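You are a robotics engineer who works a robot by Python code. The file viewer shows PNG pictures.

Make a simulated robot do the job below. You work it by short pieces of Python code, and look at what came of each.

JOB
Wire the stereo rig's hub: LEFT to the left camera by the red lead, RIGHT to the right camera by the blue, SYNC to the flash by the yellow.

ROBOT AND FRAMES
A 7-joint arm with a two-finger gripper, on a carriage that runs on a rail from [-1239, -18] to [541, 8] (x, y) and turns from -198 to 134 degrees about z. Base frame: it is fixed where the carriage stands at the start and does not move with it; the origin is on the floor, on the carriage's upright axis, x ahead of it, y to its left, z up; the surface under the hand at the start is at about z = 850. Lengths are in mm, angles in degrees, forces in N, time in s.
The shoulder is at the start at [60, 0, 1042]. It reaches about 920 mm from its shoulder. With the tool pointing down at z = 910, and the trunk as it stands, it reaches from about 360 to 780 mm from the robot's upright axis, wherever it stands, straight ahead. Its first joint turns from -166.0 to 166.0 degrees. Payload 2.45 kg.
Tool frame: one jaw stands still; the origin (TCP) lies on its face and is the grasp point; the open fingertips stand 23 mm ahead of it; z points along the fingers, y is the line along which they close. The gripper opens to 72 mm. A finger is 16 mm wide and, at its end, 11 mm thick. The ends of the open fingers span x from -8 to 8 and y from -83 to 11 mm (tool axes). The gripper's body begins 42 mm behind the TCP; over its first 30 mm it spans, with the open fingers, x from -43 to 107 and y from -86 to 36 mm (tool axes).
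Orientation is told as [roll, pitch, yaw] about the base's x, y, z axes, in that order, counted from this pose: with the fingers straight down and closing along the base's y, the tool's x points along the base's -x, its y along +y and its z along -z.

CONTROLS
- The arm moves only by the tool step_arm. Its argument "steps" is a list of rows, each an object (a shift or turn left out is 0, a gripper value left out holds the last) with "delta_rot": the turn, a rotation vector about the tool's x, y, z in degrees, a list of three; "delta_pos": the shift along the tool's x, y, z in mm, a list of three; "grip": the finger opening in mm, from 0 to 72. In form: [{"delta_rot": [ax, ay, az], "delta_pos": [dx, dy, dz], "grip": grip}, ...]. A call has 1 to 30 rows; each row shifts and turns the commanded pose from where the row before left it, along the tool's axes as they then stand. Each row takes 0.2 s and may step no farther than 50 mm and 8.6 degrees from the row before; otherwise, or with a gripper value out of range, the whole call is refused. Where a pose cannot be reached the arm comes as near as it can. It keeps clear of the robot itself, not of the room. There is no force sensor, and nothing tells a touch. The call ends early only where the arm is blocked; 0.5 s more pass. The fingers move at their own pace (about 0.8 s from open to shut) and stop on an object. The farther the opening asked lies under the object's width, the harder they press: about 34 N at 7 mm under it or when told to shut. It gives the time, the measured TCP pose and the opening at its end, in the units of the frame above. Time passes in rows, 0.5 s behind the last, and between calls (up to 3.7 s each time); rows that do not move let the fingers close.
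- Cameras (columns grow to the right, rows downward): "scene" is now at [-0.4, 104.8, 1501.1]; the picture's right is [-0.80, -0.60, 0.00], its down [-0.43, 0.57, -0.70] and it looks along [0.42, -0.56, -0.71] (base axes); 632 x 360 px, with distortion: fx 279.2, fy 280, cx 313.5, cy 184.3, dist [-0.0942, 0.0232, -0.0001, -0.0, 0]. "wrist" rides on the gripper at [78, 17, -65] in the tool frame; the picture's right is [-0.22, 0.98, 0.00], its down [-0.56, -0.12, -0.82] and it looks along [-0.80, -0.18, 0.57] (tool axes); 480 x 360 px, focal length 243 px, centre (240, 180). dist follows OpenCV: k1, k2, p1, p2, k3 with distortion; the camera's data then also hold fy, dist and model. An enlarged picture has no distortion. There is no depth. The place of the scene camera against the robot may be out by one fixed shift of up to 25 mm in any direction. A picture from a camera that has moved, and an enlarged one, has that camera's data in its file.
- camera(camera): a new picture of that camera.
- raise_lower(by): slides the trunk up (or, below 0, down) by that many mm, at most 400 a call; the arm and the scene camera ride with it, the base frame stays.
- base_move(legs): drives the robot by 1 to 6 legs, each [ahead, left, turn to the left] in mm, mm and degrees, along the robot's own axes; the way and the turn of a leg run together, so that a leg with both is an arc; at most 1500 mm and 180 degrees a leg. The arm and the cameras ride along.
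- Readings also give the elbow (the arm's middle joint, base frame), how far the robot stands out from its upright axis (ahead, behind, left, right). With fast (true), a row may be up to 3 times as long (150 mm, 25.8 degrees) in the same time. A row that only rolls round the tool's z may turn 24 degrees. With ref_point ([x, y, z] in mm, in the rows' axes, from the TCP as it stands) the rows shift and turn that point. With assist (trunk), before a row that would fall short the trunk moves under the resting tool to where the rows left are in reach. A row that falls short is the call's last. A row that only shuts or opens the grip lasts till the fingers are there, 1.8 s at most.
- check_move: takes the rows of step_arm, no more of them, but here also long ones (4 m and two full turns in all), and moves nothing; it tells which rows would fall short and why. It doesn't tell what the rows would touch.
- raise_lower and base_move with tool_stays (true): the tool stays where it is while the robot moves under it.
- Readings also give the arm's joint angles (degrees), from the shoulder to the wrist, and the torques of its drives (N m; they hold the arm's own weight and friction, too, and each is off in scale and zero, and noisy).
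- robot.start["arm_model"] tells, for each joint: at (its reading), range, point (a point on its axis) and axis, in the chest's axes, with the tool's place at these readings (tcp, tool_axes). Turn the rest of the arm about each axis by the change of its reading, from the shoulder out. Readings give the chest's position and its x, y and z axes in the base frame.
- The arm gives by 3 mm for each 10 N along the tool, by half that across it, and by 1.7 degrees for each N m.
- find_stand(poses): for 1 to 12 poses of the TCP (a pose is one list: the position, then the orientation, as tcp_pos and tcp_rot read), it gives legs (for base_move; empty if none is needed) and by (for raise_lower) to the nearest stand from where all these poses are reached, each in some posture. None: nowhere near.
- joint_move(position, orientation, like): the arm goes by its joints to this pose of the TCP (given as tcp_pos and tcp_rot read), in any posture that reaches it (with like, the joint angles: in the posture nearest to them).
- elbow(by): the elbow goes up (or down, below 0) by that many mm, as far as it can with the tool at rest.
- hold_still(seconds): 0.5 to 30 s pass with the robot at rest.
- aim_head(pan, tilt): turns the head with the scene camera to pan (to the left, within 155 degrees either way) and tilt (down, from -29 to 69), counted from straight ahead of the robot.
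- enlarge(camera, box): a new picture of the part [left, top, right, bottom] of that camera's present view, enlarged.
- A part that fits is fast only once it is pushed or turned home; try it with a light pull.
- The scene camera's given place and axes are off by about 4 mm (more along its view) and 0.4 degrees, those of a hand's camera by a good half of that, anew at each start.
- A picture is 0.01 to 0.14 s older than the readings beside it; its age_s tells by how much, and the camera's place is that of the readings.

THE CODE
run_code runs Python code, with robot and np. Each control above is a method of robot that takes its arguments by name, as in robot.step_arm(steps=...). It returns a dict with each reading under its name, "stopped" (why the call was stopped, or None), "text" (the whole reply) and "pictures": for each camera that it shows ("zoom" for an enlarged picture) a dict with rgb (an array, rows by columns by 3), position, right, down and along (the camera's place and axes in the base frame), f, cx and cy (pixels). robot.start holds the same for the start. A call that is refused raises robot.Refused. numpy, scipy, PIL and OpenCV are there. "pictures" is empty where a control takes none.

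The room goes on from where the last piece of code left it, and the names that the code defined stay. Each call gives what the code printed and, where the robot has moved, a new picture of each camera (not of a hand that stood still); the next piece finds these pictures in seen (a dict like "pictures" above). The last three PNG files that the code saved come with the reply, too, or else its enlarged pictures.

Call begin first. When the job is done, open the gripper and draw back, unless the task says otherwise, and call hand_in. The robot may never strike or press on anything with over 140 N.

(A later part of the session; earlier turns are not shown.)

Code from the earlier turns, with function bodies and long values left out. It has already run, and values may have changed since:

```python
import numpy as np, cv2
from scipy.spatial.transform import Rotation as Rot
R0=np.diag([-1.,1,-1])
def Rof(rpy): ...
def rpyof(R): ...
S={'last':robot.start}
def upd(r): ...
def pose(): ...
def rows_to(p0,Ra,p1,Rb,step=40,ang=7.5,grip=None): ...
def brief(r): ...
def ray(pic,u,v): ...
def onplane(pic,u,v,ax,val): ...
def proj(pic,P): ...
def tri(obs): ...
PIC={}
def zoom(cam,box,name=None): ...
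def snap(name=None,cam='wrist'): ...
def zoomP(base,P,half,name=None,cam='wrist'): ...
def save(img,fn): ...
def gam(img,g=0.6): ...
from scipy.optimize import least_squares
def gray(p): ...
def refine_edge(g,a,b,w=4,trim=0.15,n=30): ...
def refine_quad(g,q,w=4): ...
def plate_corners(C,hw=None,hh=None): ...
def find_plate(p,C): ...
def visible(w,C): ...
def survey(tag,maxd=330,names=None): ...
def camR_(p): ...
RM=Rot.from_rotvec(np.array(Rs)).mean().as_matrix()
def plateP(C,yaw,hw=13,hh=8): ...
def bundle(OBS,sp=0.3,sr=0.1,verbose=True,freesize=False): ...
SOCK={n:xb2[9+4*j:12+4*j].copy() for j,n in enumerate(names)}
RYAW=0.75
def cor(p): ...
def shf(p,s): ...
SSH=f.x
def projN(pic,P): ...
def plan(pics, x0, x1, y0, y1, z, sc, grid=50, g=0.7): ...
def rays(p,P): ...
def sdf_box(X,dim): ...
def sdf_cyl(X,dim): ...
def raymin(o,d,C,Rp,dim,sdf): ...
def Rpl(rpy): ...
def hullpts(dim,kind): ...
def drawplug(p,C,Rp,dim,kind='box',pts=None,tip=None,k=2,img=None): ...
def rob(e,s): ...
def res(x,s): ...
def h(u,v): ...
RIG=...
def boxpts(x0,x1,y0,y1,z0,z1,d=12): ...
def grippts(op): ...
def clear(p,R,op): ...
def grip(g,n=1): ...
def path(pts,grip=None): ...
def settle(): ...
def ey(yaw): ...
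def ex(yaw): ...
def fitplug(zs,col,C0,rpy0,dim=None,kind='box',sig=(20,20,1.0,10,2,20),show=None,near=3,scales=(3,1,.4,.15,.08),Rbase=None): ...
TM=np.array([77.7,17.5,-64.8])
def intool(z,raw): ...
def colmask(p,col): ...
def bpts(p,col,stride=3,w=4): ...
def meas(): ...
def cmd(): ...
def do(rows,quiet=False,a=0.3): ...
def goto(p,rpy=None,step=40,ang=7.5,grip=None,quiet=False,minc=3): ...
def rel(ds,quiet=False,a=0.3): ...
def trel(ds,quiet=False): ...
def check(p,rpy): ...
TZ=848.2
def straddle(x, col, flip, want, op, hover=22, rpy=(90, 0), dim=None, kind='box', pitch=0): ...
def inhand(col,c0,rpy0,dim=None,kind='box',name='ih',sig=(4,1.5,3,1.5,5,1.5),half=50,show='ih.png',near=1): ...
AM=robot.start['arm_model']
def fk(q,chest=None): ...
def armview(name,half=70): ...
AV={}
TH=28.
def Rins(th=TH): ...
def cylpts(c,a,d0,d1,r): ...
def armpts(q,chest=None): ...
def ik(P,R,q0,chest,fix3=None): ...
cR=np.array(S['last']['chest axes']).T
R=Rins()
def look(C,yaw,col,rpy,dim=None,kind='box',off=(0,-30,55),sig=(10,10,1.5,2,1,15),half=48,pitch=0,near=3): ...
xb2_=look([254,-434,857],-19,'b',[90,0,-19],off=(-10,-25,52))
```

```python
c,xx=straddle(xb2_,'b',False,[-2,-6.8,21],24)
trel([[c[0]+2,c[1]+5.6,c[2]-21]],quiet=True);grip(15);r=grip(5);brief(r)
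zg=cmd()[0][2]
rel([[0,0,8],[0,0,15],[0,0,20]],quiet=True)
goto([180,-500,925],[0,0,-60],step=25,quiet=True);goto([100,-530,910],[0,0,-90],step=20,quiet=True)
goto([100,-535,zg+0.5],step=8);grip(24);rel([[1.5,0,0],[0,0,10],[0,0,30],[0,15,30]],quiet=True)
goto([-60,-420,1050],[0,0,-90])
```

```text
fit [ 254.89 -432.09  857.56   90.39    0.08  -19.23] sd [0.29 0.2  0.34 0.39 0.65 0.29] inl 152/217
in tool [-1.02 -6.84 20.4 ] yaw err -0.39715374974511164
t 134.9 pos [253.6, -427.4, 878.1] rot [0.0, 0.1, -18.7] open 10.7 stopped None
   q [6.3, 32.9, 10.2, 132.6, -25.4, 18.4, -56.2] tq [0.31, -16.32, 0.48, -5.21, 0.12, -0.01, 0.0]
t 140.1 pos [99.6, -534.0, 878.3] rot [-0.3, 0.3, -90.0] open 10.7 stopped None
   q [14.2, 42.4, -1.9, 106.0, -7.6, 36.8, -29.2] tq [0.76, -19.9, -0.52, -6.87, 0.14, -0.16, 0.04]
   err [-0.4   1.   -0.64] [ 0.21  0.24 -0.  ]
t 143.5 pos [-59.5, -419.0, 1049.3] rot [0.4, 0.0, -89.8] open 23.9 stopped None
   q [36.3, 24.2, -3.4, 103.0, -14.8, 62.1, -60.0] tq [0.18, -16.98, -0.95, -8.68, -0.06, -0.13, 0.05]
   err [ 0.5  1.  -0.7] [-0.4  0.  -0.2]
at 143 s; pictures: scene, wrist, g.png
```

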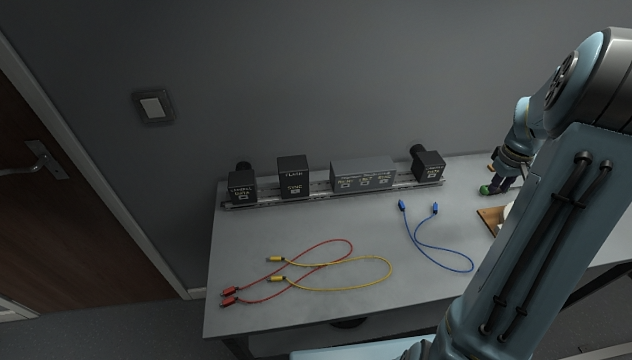

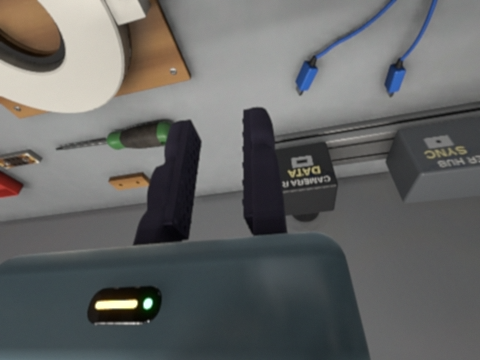

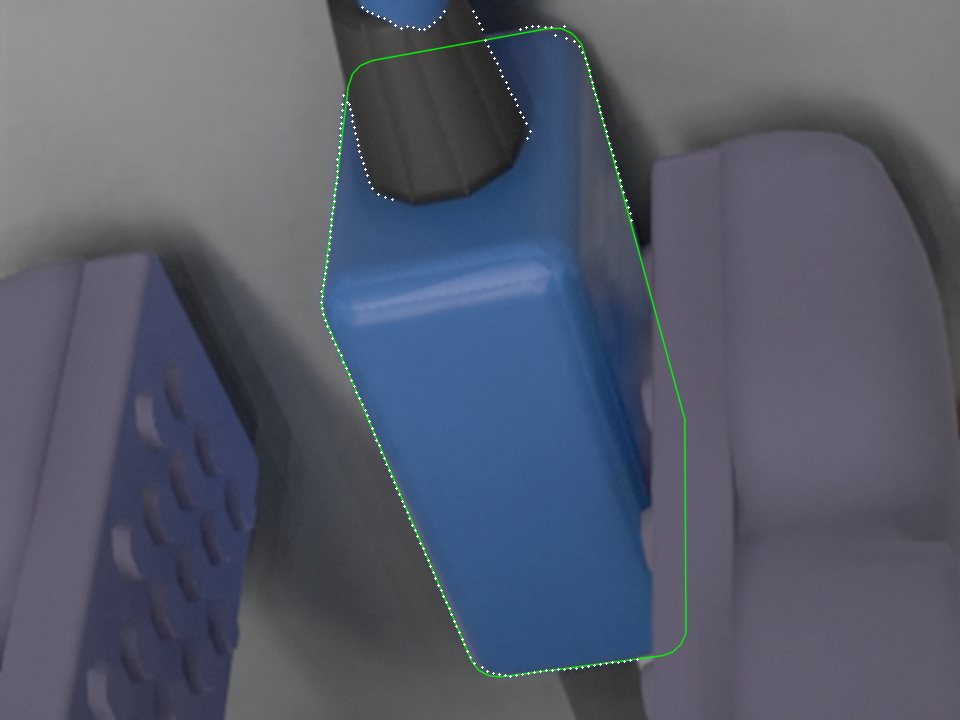

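```python
def planshot(fn='plan.png',box=(-150,680,-640,-200),z=852,sc=1.5):
    s=shf(snap('ps','scene'),SSH);pics=[s];x0,x1,y0,y1=box
    for xa,xb in((x0,(x0+x1)/2),((x0+x1)/2,x1)):
        uv=np.array([proj(s,[x,y,z]) for x in(xa,xb) for y in(y0,y1)]);l,t=np.maximum(uv.min(0),0);r_,b=np.minimum(uv.max(0),[632,360])
        if r_-l>20 and b-t>20: pics.append(shf(zoom('scene',[l,t,r_,b]),SSH))
    save(plan(pics,*box,z,sc),fn)
planshot()
z=zoom('scene',[262,245,342,290]);save(cv2.resize(gam(z['rgb'],.8),None,fx=1.6,fy=1.6,interpolation=cv2.INTER_CUBIC),'cross.png')
```

```text
at 143 s; pictures: plan.png, cross.png
```

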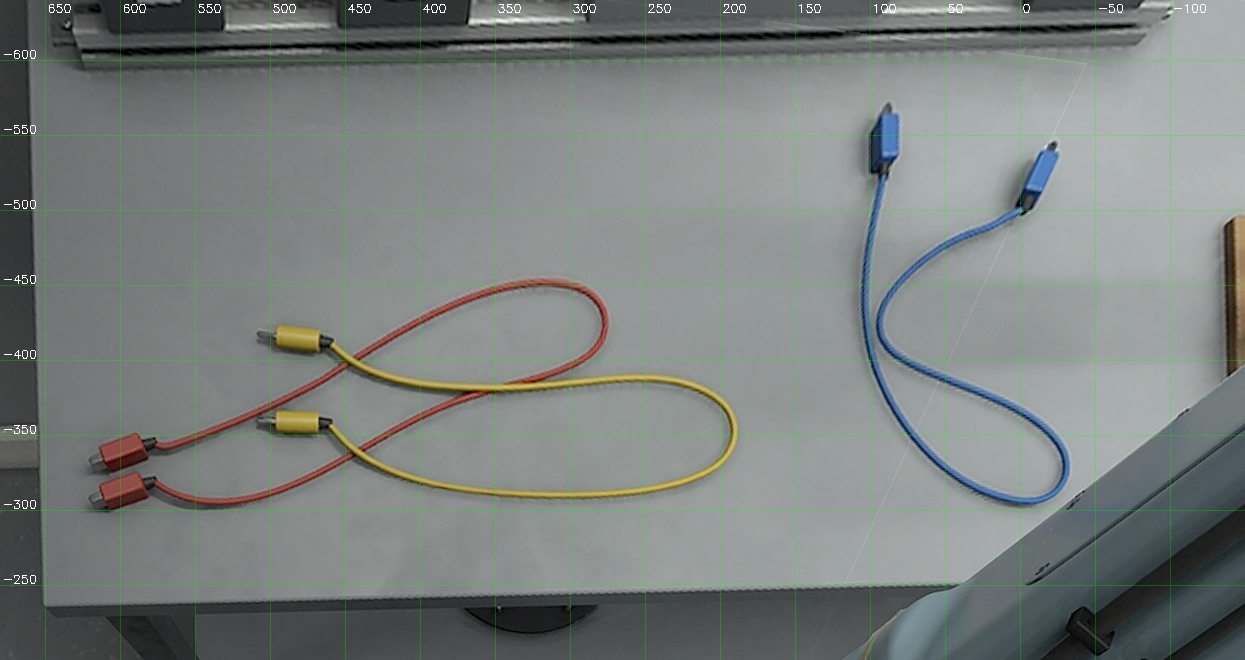

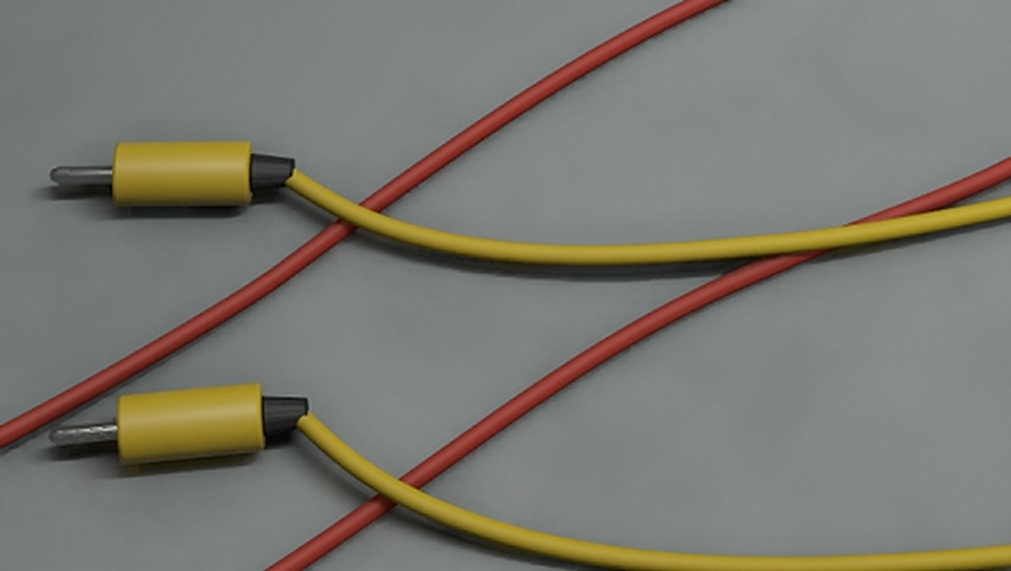

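```python
def base(dx,stay=False):
    h=np.radians(S['last']['robot x, y, heading'][2]);d=np.array([dx,dx*0.0146])
    leg=[float(d@[np.cos(h),np.sin(h)]),float(d@[-np.sin(h),np.cos(h)]),0]
    r=upd(robot.base_move(legs=[leg],tool_stays=stay));S['cmd']=meas();brief(r);print(r['robot x, y, heading'],r['chest position']);return r
base(190)
goto([200,-350,930],[0,0,-90]);goto([200,-350,900],step=15);settle()
w=snap('u0');z=zoomP(w,[190,-352,850],80,'u0z');save(plan([cor(w),cor(z)],150,240,-400,-310,850.2,8,grid=10),'u.png')
```

```text
t 145.2 pos [123.7, -413.8, 1049.1] rot [0.3, 0.1, -89.9] open 23.9 stopped None
   q [36.2, 24.2, -3.5, 103.1, -14.8, 62.0, -59.8] tq [0.38, -17.58, -0.55, -9.14, 0.06, -0.05, 0.03]
[445.9, 5.8, -92.5] [444.3, 7.0, 1042.4]
t 147.0 pos [199.6, -352.2, 929.4] rot [0.3, 0.1, -89.9] open 23.9 stopped None
   q [34.5, 26.3, -2.4, 128.8, -4.5, 29.1, -49.3] tq [0.69, -15.21, -0.45, -6.68, 0.09, 0.05, -0.02]
   err [-0.4 -2.2 -0.6] [-0.3  0.1 -0.1]
t 147.9 pos [197.7, -351.0, 901.4] rot [0.3, 0.2, -90.1] open 23.9 stopped None
   q [35.2, 30.2, -1.9, 129.6, -2.8, 23.7, -48.4] tq [0.44, -16.49, -0.83, -5.63, 0.09, -0.11, 0.03]
   err [-2.3 -1.   1.4] [-0.21  0.17  0.13]
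at 148 s; pictures: scene, wrist, u.png
```

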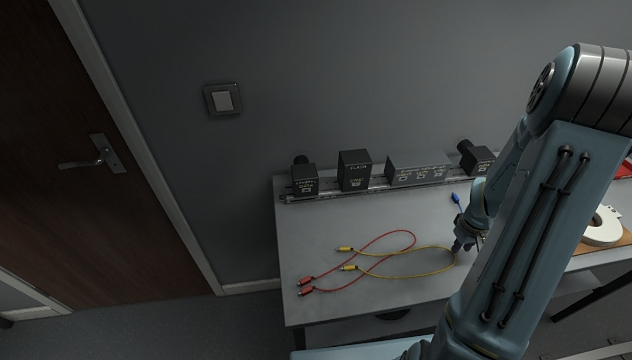

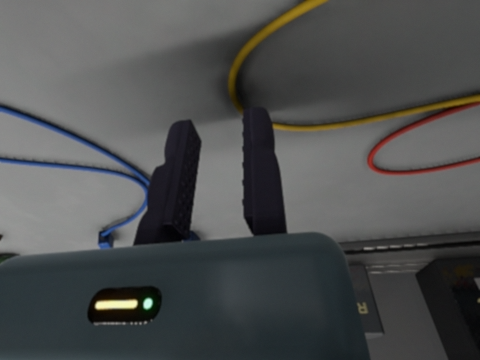

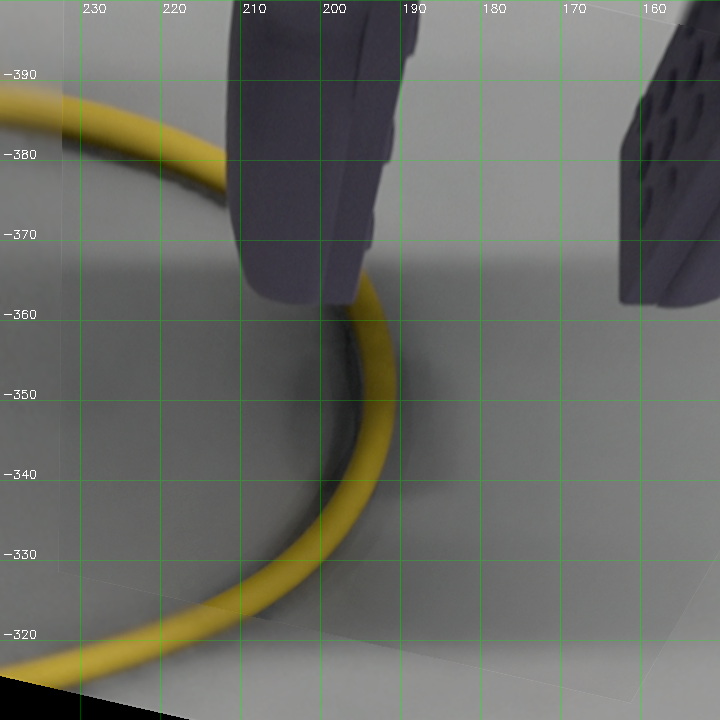

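```python
goto([198,-351,880],step=8,quiet=True);goto([198,-351,872.6],step=2.5)
grip(8);r=grip(0);brief(r)
rel([[0,0,5],[3,0,15],[5,0,20]])
w=snap('u1');zoom('wrist',[180,50,300,140])
```

```text
t 150.2 pos [197.1, -352.0, 873.1] rot [0.2, 0.2, -90.1] open 23.4 stopped None
   q [35.5, 34.2, -1.5, 129.8, -1.4, 18.8, -47.2] tq [-0.06, -17.18, -0.92, -4.98, 0.03, 0.06, 0.08]
   err [-0.9 -1.   0.5] [-0.    0.08  0.09]
t 151.3 pos [197.4, -352.0, 873.0] rot [0.1, 0.0, -90.1] open 2.6 stopped None
   q [35.3, 34.2, -1.6, 130.0, -1.3, 18.3, -46.9] tq [0.0, -15.78, -0.32, -4.83, 0.11, 0.09, 0.03]
t 152.4 pos [206.0, -350.1, 912.8] rot [0.1, 0.0, -90.1] open 2.6 stopped None
   q [33.8, 28.2, -2.3, 130.4, -3.4, 24.9, -47.4] tq [0.72, -15.72, -0.4, -6.2, 0.17, 0.09, -0.02]
   err [0.27 1.2  0.05] [ 0.1  -0.14  0.07]
at 152 s; pictures: scene, wrist, 266_zoom.png
```

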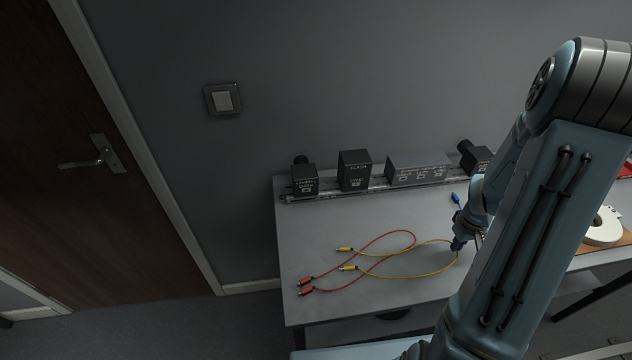

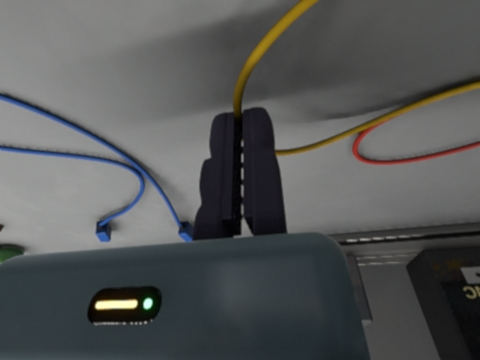

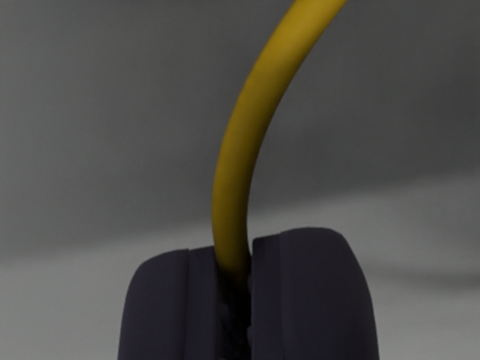

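```python
for p in ([240,-355,990],[290,-362,1060],[350,-370,1115]): goto(p,step=22,quiet=True)
settle();brief(S['last']);zoom('scene',[290,170,470,290])
```

```text
t 157.0 pos [352.7, -369.4, 1113.4] rot [-0.1, 0.0, -90.1] open 2.6 stopped None
   q [15.9, 0.3, 2.7, 124.4, -17.6, 64.8, -33.3] tq [0.33, -8.69, -0.46, -9.14, 0.04, -0.01, 0.01]
at 157 s; pictures: scene, wrist, 272_zoom.png
```

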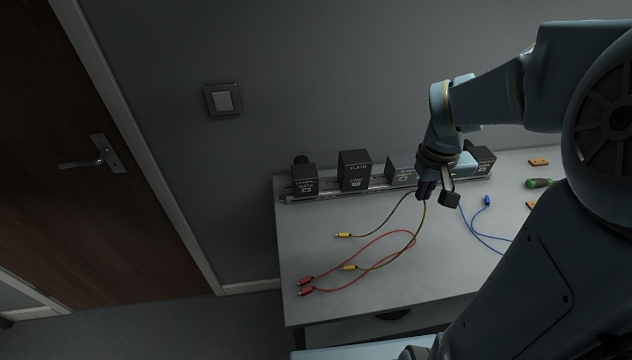

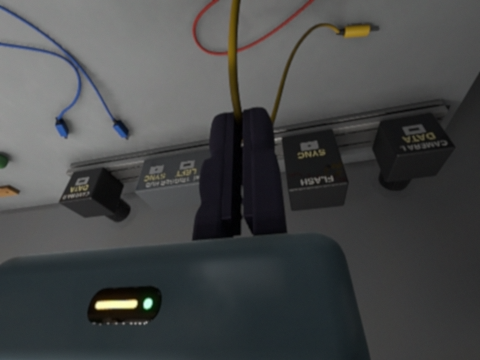

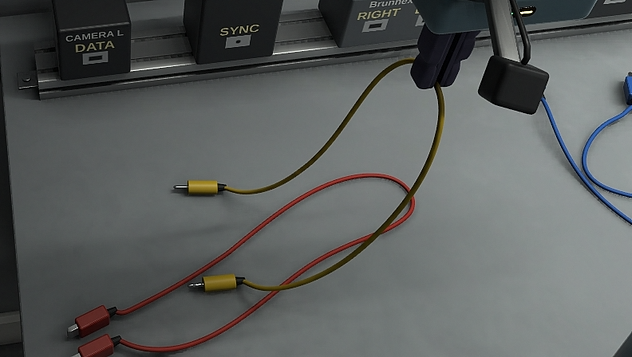

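```python
for p in ([405,-378,1165],[430,-382,1230]): goto(p,step=18,quiet=True)
upd(robot.hold_still(seconds=1.5));brief(S['last']);zoom('scene',[270,130,490,300])
```

```text
t 161.7 pos [429.9, -381.9, 1231.7] rot [-0.1, -0.1, -90.1] open 2.6 stopped None
   q [9.4, -4.8, 9.2, 107.9, -26.5, 91.7, -30.2] tq [0.27, -7.42, -0.58, -10.15, 0.02, -0.02, 0.02]
at 162 s; pictures: scene, wrist, 277_zoom.png
```

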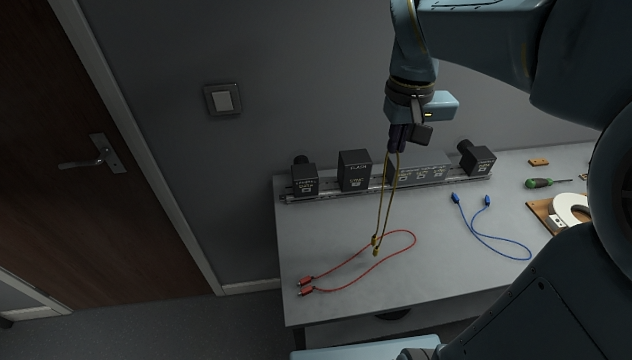

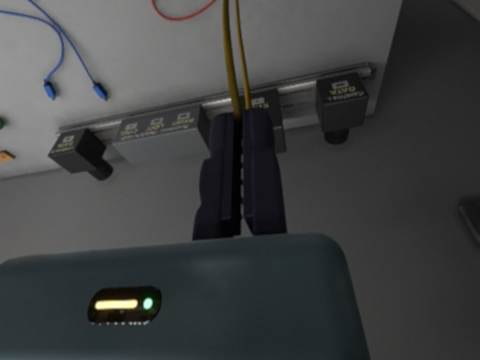

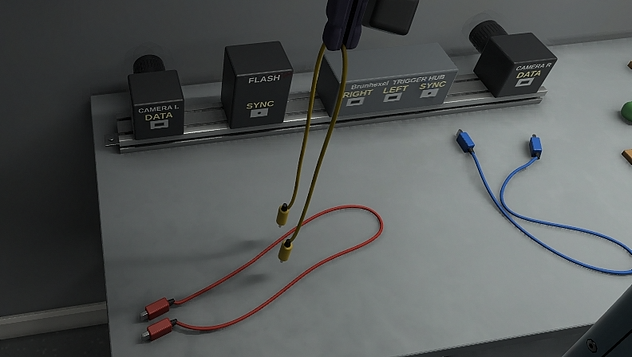

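```python
goto([345,-320,1230],step=15,quiet=True);upd(robot.hold_still(seconds=1.0))
for p in ([325,-318,1205],[270,-315,1175],[200,-312,1125],[140,-310,1065]): goto(p,step=18,quiet=True)
brief(S['last']);zoom('scene',[290,190,510,330])
```

```text
t 174.8 pos [141.1, -308.9, 1064.2] rot [0.0, 0.0, -90.0] open 2.6 stopped None
   q [31.1, 13.1, -18.4, 118.4, -9.9, 57.5, -70.4] tq [-0.19, -12.96, -1.49, -8.66, -0.03, -0.14, 0.06]
at 175 s; pictures: scene, wrist, 285_zoom.png
```

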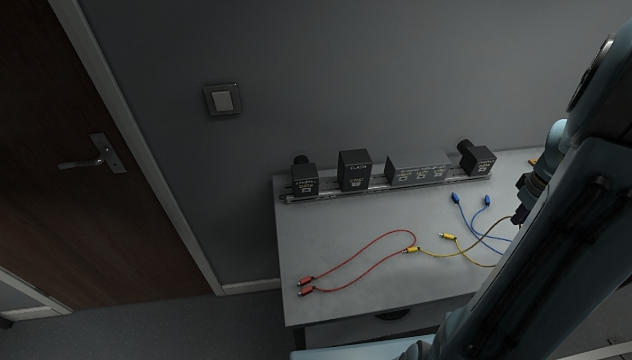

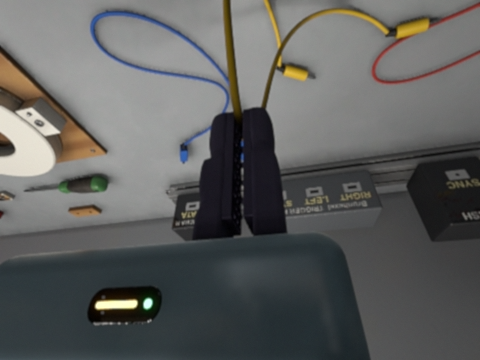

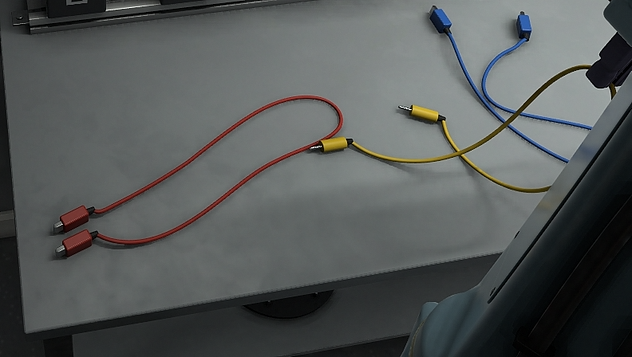

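```python
for p in ([95,-303,1000],[60,-297,935],[45,-295,884]): goto(p,step=15,quiet=True)
brief(S['last']);settle();planshot()
```

```text
t 179.1 pos [44.6, -293.4, 883.2] rot [0.0, 0.0, -90.0] open 2.6 stopped None
   q [47.5, 39.0, -11.5, 114.4, 7.2, 32.4, -81.0] tq [0.35, -20.07, -1.63, -6.47, 0.2, -0.12, 0.03]
at 180 s; pictures: scene, wrist, plan.png
```

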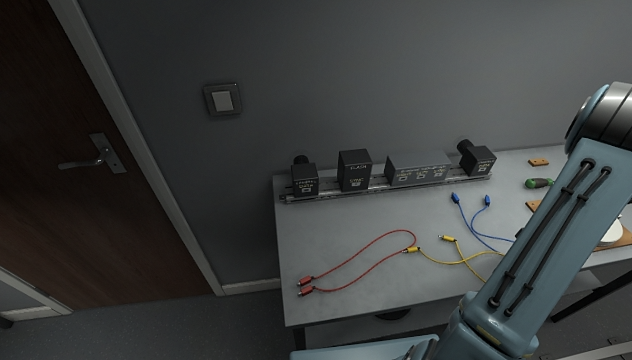

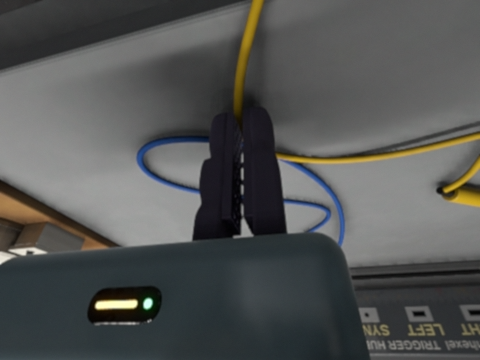

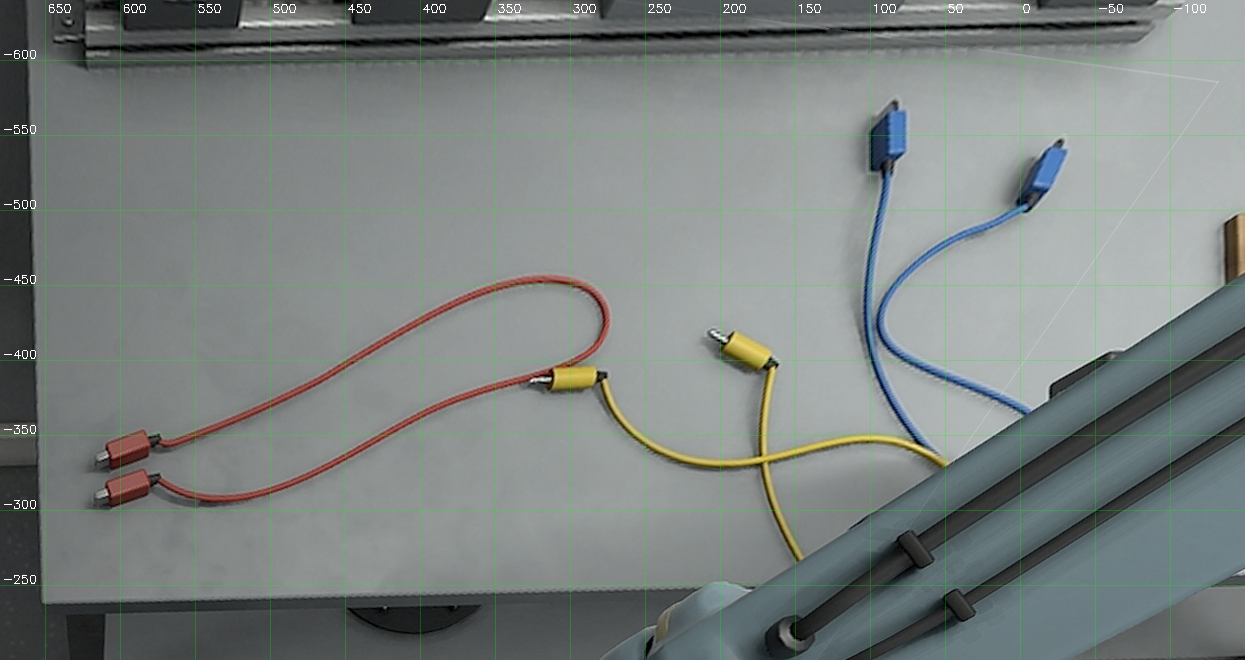

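```python
goto([0,-305,890],step=12,quiet=True);goto([-60,-312,888],step=12,quiet=True);goto([-62,-312,878],step=5)
zoom('scene',[380,215,520,305]);w=snap('u2')
```

```text
t 183.5 pos [-61.4, -313.9, 878.2] rot [0.0, 0.0, -90.0] open 2.6 stopped None
   q [52.5, 48.9, -11.6, 91.6, 1.0, 47.5, -85.4] tq [0.66, -23.93, -1.89, -7.81, 0.17, -0.13, 0.02]
   err [ 0.6 -1.9  0.2] [-0.01 -0.   -0.01]
at 184 s; pictures: scene, wrist, 298_zoom.png
```

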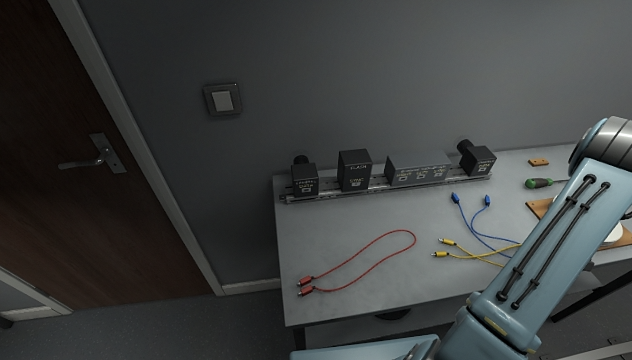

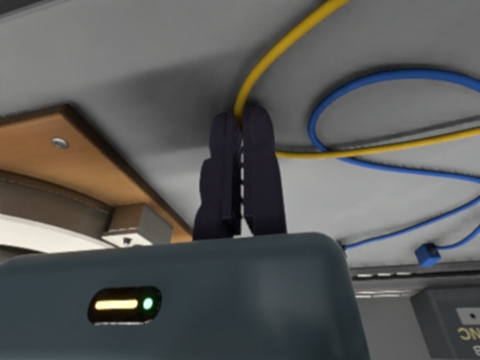

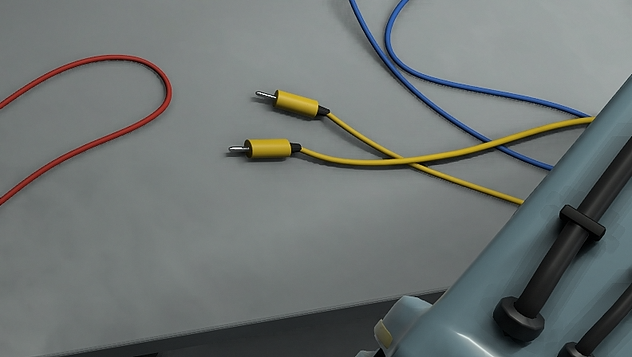

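```python
goto([-62,-312,875],step=3,quiet=True);grip(16);rel([[1.5,0,3],[0,0,15],[0,0,40],[0,0,40]],quiet=True);grip(26)
goto([60,-400,1050],[0,0,-90],quiet=True)
base(-230)
planshot()
```

```text
t 190.7 pos [-165.0, -401.4, 1051.0] rot [0.0, 0.0, -90.4] open 26.2 stopped None
   q [33.9, 28.6, -15.7, 96.1, -9.1, 66.2, -73.3] tq [0.38, -18.73, -1.96, -9.28, 0.07, -0.07, 0.04]
[217.8, 3.5, -93.0] [219.1, 4.4, 1042.7]
at 191 s; pictures: scene, wrist, plan.png
```

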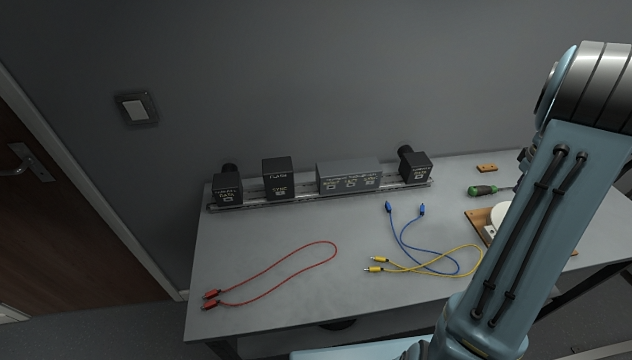

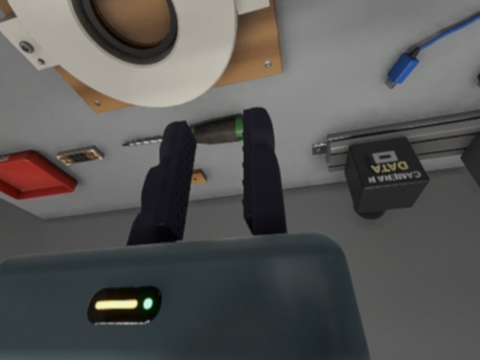

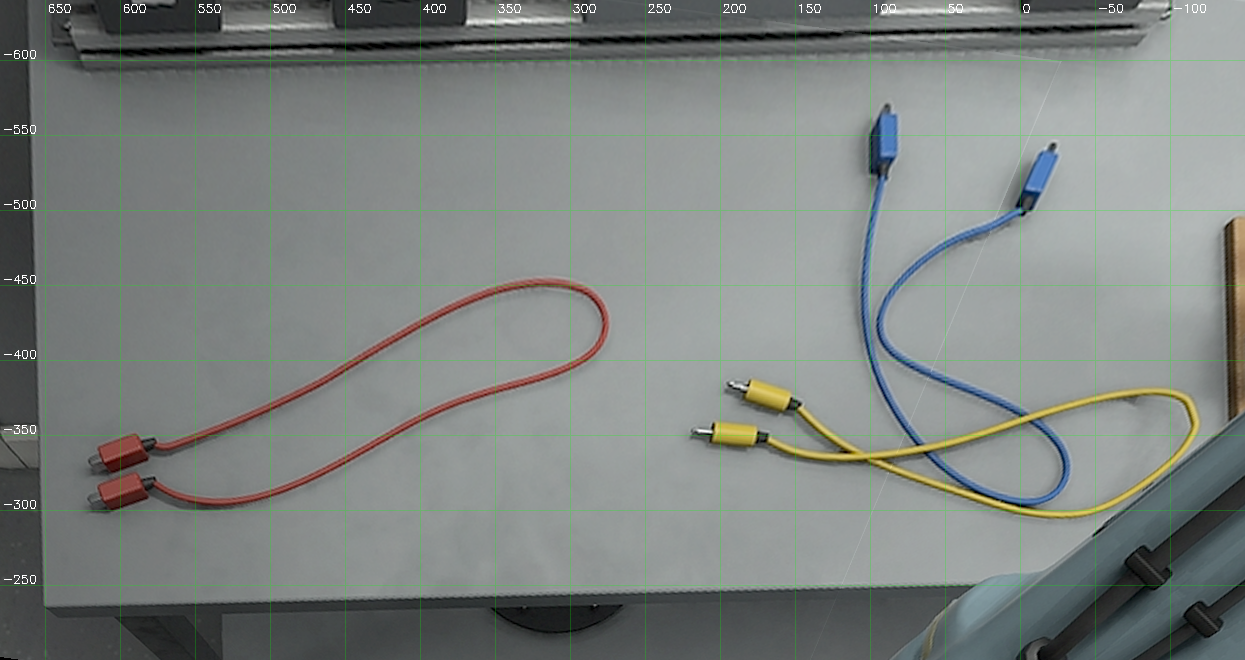

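```python
goto([400,-400,1020],[0,0,-40],quiet=True)
xr1=look([597,-338,857],20,'r',[90,0,20],off=(-5,-32,58),half=60,near=1.5)
xr2=fitplug(cor(PIC['lkz']),'r',[597,-312,857],[90,0,20],sig=(10,10,1.5,2,1,15),near=1.5)
print((xr2[:3]-xr1[:3])@ey(xr1[5]),(xr2[:3]-xr1[:3])@ex(xr1[5]))
```

```text
fit [ 596.22 -338.44  857.78   89.8    -0.26   19.58] sd [0.3  0.06 0.39 0.36 0.62 0.27] inl 161/207
fit [ 597.06 -312.93  857.17   90.49    0.33   18.04] sd [0.37 0.04 0.47 0.32 0.83 0.24] inl 130/193
23.74606774002885 9.344148379925672
at 198 s; pictures: scene, wrist, lk.png
```

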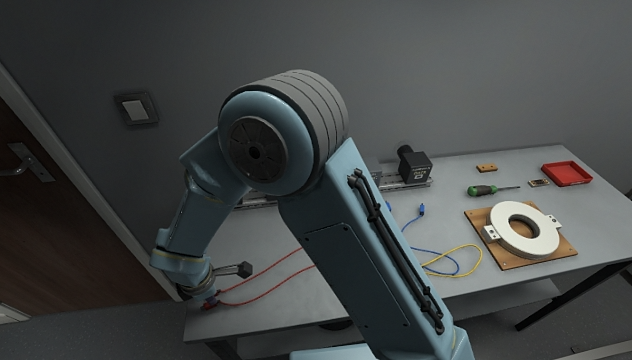

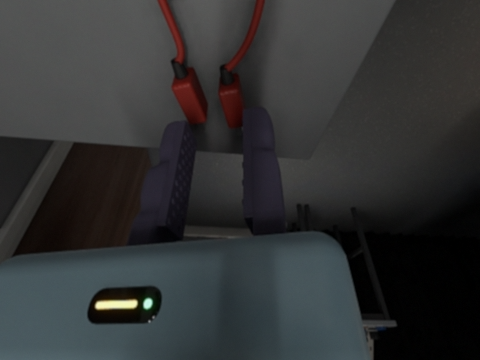

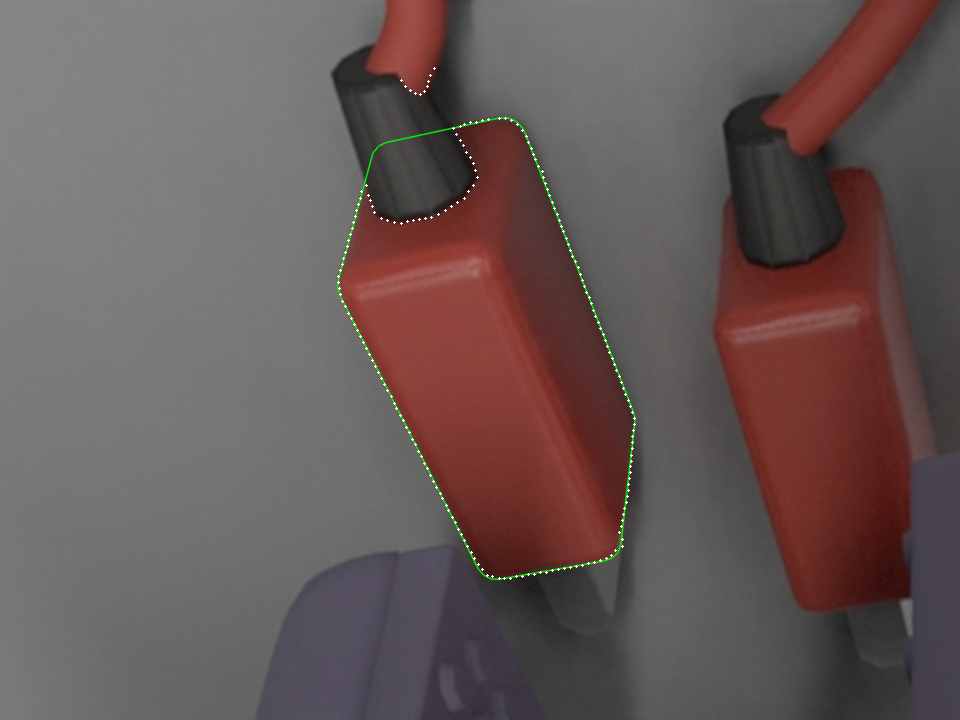

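```python
c,xx=straddle(xr1,'r',False,[-12.5,-6.5,27.5],24)
trel([[c[0]+12.5,c[1]+5.5,c[2]-27.5]],quiet=True);grip(15);r=grip(5);brief(r)
zg=cmd()[0][2]
rel([[0,0,8],[0,-2,15],[0,-8,20]],quiet=True)
goto([520,-420,1000],[0,0,-20],step=22,quiet=True);goto([380,-490,1010],[0,0,-70],step=22)
```

```text
fit [ 595.62 -337.33  856.79   90.3     0.27   19.47] sd [0.37 0.07 0.39 0.46 0.69 0.41] inl 112/171
in tool [-11.25  -5.32  27.85] yaw err -0.11399354160465336
t 201.6 pos [582.3, -336.1, 885.0] rot [-0.2, -0.2, 19.7] open 10.9 stopped None
   q [-40.0, 39.7, 20.6, 115.2, -35.8, 34.2, -41.0] tq [0.2, -19.08, 1.86, -6.64, 0.06, -0.04, 0.02]
t 206.4 pos [378.8, -489.5, 1007.0] rot [0.1, 0.1, -70.4] open 10.9 stopped None
   q [-20.4, 25.3, 3.8, 110.0, -16.0, 52.2, -10.8] tq [0.09, -17.44, -0.45, -8.3, -0.03, -0.03, 0.06]
   err [-1.2  0.5 -3. ] [-0.1  0.1  0.4]
at 206 s; pictures: scene, wrist, g.png
```

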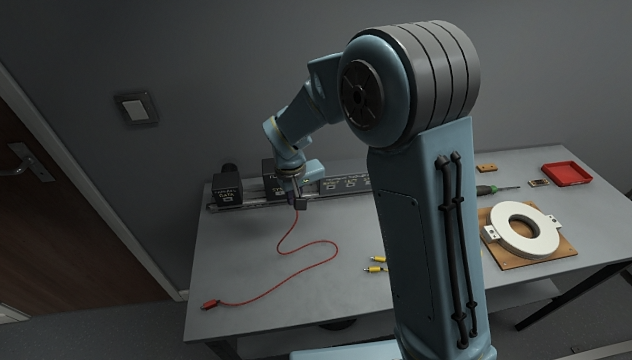

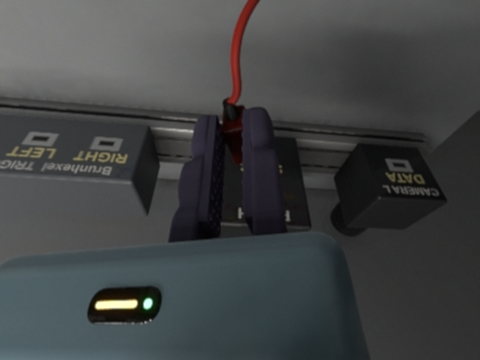

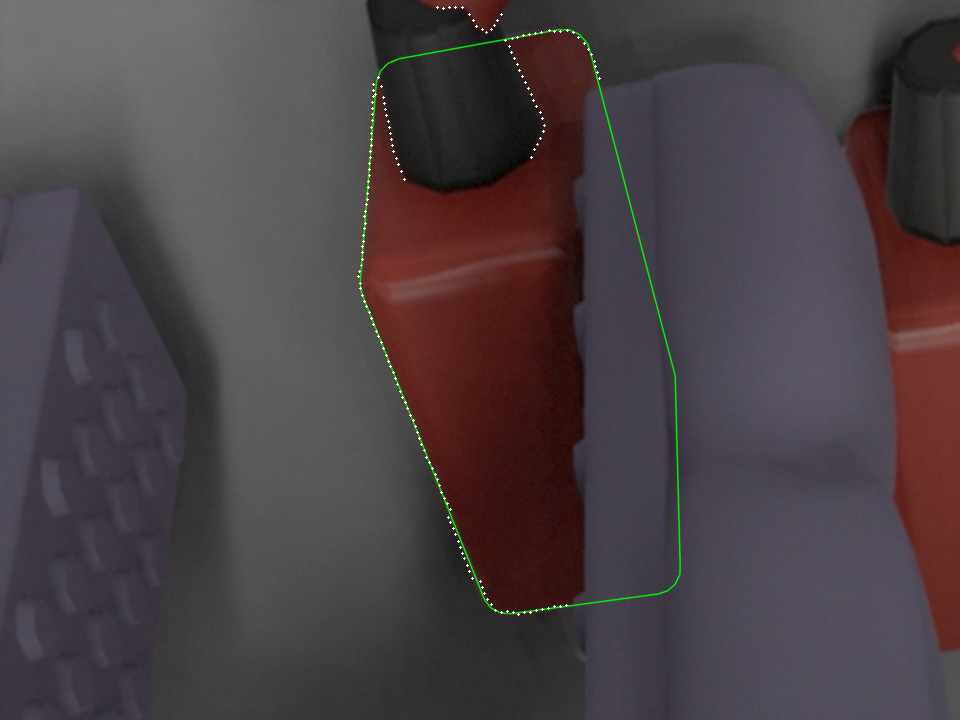

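```python
goto([270,-515,970],[0,0,-95],step=20,quiet=True);goto([225,-525,910],[0,0,-100],step=15,quiet=True)
goto([225,-527,zg+0.5],step=8);grip(26);rel([[1.5,0,0],[0,0,10],[0,0,25]],quiet=True)
goto([260,-500,940],[0,0,-90],quiet=True);settle();w=snap('rl')
z=cor(zoomP(w,[330,-596,875],70,'rlz'));im=cv2.resize(gam(z['rgb'],.6),None,fx=2,fy=2,interpolation=cv2.INTER_CUBIC)
for yy,zz_,col in[(-595,TZ,(0,255,0)),(-595,881,(255,255,0)),(-585,TZ,(255,0,0))]:
    a,b=[((proj(z,[x,yy+(x-330)*.0131,zz_])+.5)*2).astype(int) for x in(280,400)];cv2.line(im,tuple(a.tolist()),tuple(b.tolist()),col,1)
save(im,'rail.png')
```

```text
t 210.9 pos [223.9, -525.7, 888.4] rot [0.1, 0.1, -99.9] open 10.9 stopped None
   q [-6.1, 38.5, -3.3, 113.3, -4.0, 33.0, -1.5] tq [0.64, -19.43, -0.56, -6.49, 0.14, -0.02, -0.02]
   err [-1.1   1.3   2.67] [-0.07  0.07 -0.07]
at 214 s; pictures: scene, wrist, rail.png
```

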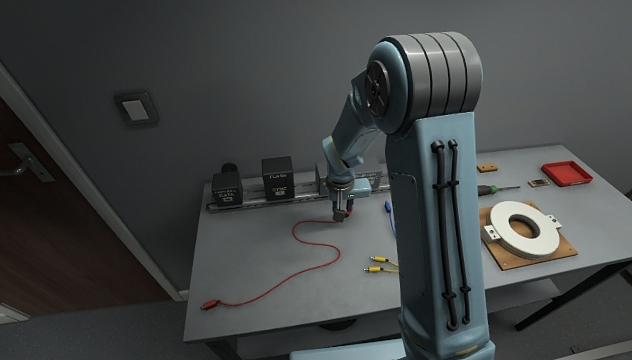

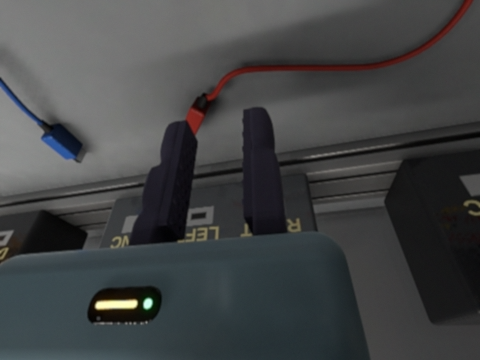

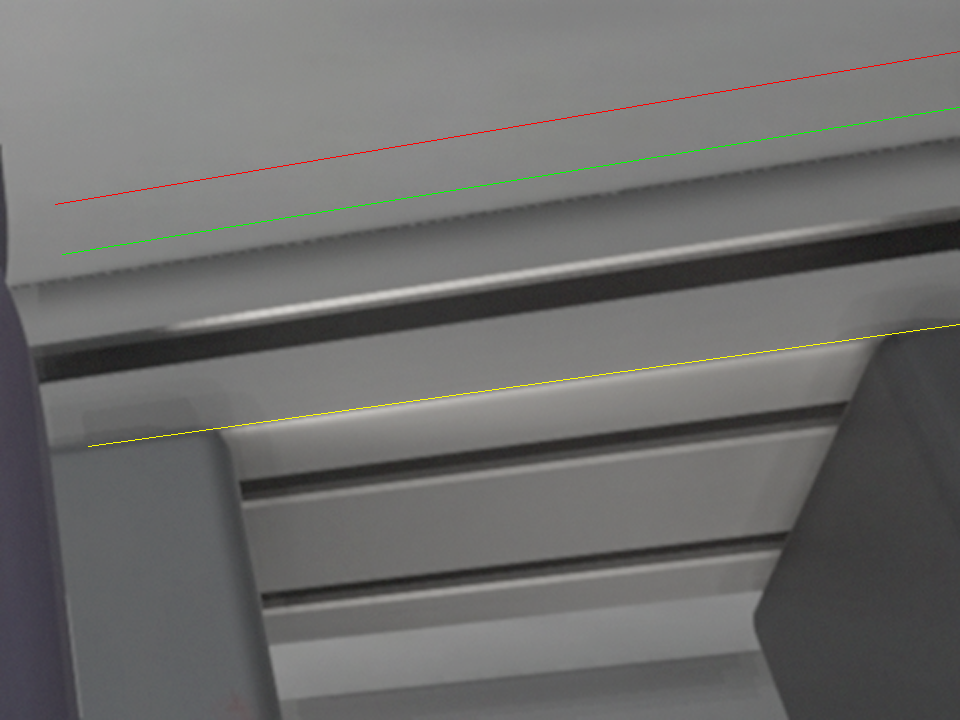

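```python
RIG['rail']=(-90,640,-595,882)
C0=onplane(cor(w),196,120,2,862);print(C0)
goto([150,-470,1000],[0,0,-100],quiet=True);base(200)
xr1=look([C0[0]-3,C0[1]-3,857],-135,'r',[90,0,-135],off=(-5,-13,62),half=60,sig=(10,10,1.5,2,1,25))
```

```text
[ 218.58 -534.48  862.  ]
t 217.5 pos [354.9, -466.9, 998.1] rot [-0.2, -0.3, -99.7] open 25.6 stopped None
   q [2.3, 21.4, -5.1, 119.3, -9.2, 45.6, -13.9] tq [0.44, -15.24, -0.66, -8.01, 0.07, 0.09, -0.01]
[423.7, 5.4, -92.7] [425.6, 6.8, 1042.5]
fit [ 217.25 -536.24  857.92  101.93    0.71 -130.5 ] sd [0.26 0.13 0.4  0.46 0.6  0.25] inl 154/226
at 220 s; pictures: scene, wrist, lk.png
```

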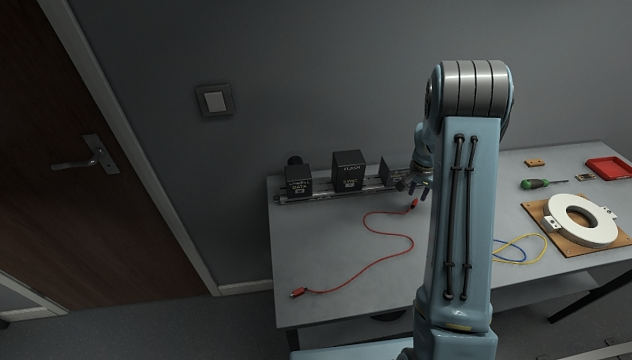

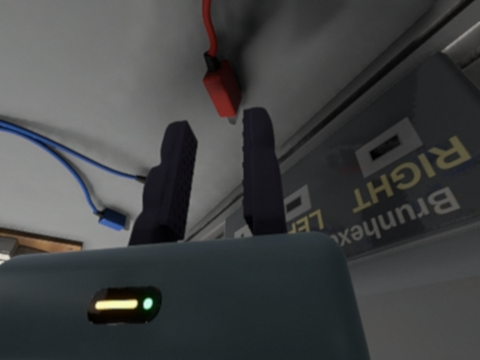

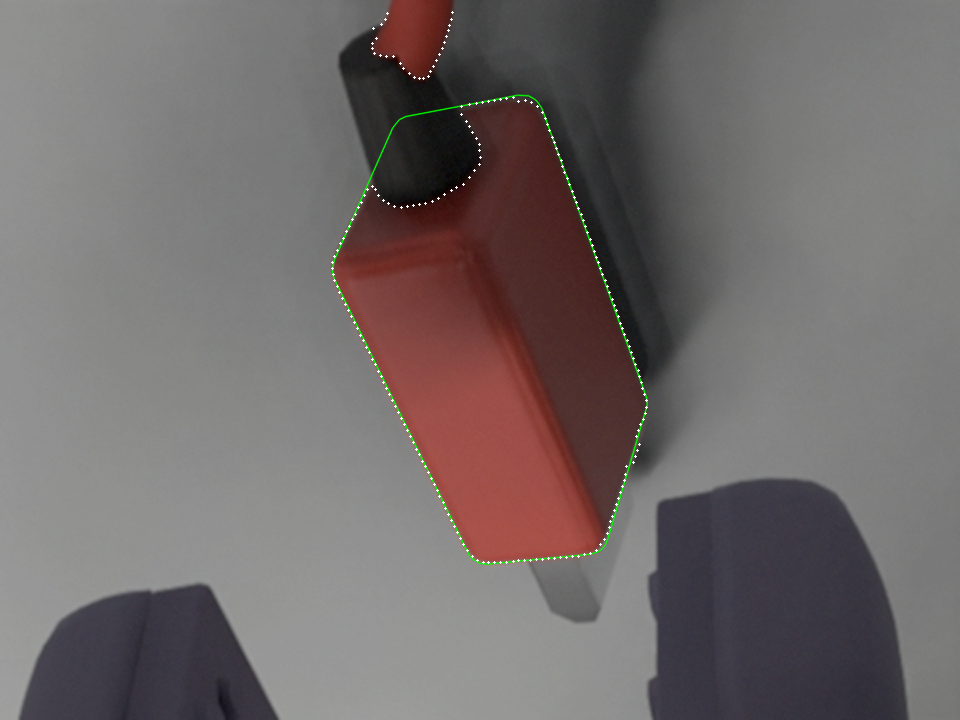

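```python
x=xr1.copy();x[2]=TZ+9.3
def straddle(x,col,flip,want,op,hover=22,dim=None,kind='box',pitch=0,sig=(3,3,1,5,1,3)):
    C=x[:3];yaw=x[5]+(-180 if flip else 0);R=Rof([0,pitch,yaw]);want=np.array(want,float)
    P=C-R@want;goto(P+[0,0,hover],R,grip=op,quiet=True);goto(P+[0,0,2],R,step=7,quiet=True)
    w=snap('g');z=zoomP(w,C,50,'gz');xx=fitplug(cor(z),col,C,x[3:6],dim,kind,sig=sig,near=1,show='g.png')
    c=(xx[:3]-PIC['gz']['position'])@camR_(PIC['gz'])@RM.T+TM;print('in tool',c,'yaw err',xx[5]-x[5]);brief(S['last']);return c,xx
c,xx=straddle(x,'r',False,[-5.3,-9,22],28,pitch=-28,hover=28)
```

```text
fit [ 215.26 -539.08  857.38  103.05   -0.23 -129.72] sd [0.54 0.37 0.2  0.55 0.37 0.29] inl 121/203
in tool [ -6.45 -10.78  23.42] yaw err 0.7765404846818171
t 222.8 pos [232.9, -531.5, 876.5] rot [-0.1, -28.0, -130.5] open 27.8 stopped None
   q [3.0, 40.9, -15.9, 120.5, 12.7, -7.0, 15.6] tq [-0.14, -18.92, -2.26, -5.76, 0.19, -0.44, -0.01]
at 223 s; pictures: scene, wrist, g.png
```

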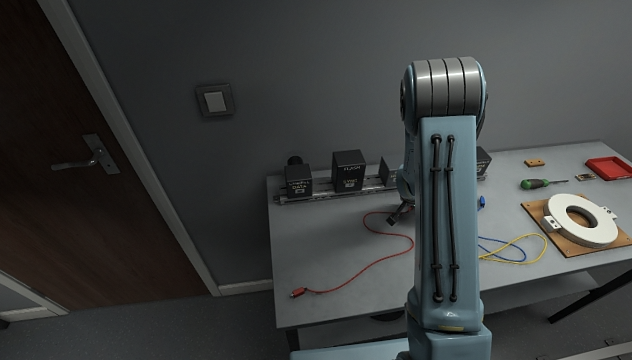

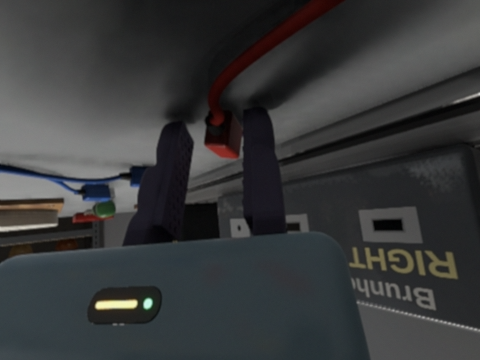

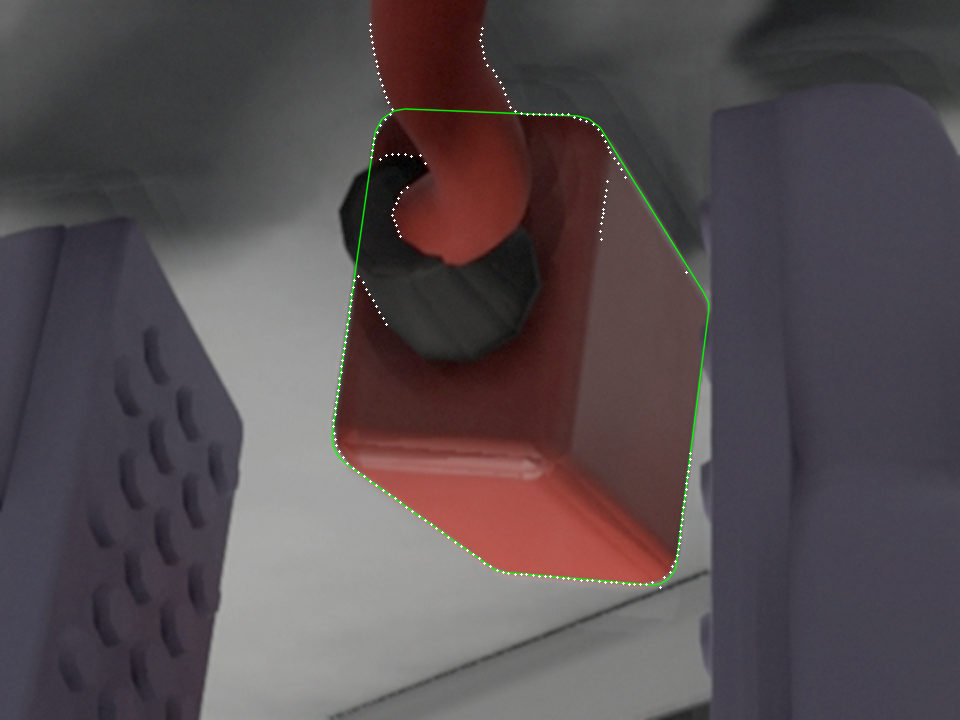

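```python
trel([[-.8,-2,.7],[-.3,-2,.5]],quiet=True);grip(17);grip(13);r=grip(3);brief(r)
def inhandL(col,x0=None,th=TH,name='ih',kind='box',dim=None,sig=(3,1,3,1,3,1),half=42,near=1):
    c0=[-5.3,-4.6,22] if x0 is None else x0[:3];r0=[90,0,0] if x0 is None else x0[3:]
    w=snap(name);p,R=pose();z=cor(zoomP(w,p+R@np.array(c0,float),half,name+'z'));zt=intool(z,None)
    return fitplug(zt,col,c0,r0,dim,kind,sig,show='ih.png',Rbase=(Rof([0,-th,0])).T,near=near,scales=(1,.4,.15,.08))
xh0=inhandL('r')
rel([[0,0,5],[0,3,15],[0,10,25]],quiet=True)
xh=inhandL('r');brief(S['last'])
```

```text
t 225.4 pos [231.9, -530.2, 876.0] rot [0.0, -28.0, -130.5] open 10.9 stopped None
   q [3.6, 40.9, -15.6, 120.7, 12.5, -7.3, 15.5] tq [0.35, -19.18, -2.47, -6.15, 0.1, -0.39, -0.04]
fit [-6.5  -4.8  23.91 89.29  1.18  0.11] sd [0.58 0.22 0.62 0.48 0.54 0.38] inl 122/147
fit [-5.84 -4.61 23.15 89.71  1.37  0.41] sd [0.68 0.25 0.75 0.73 0.67 0.52] inl 84/134
t 226.5 pos [230.9, -516.0, 920.1] rot [-0.1, -28.0, -130.3] open 10.9 stopped None
   q [2.2, 34.2, -18.2, 123.2, 10.6, -2.4, 13.2] tq [0.55, -17.94, -2.54, -6.77, 0.09, -0.31, -0.07]
at 226 s; pictures: scene, wrist, ih.png
```

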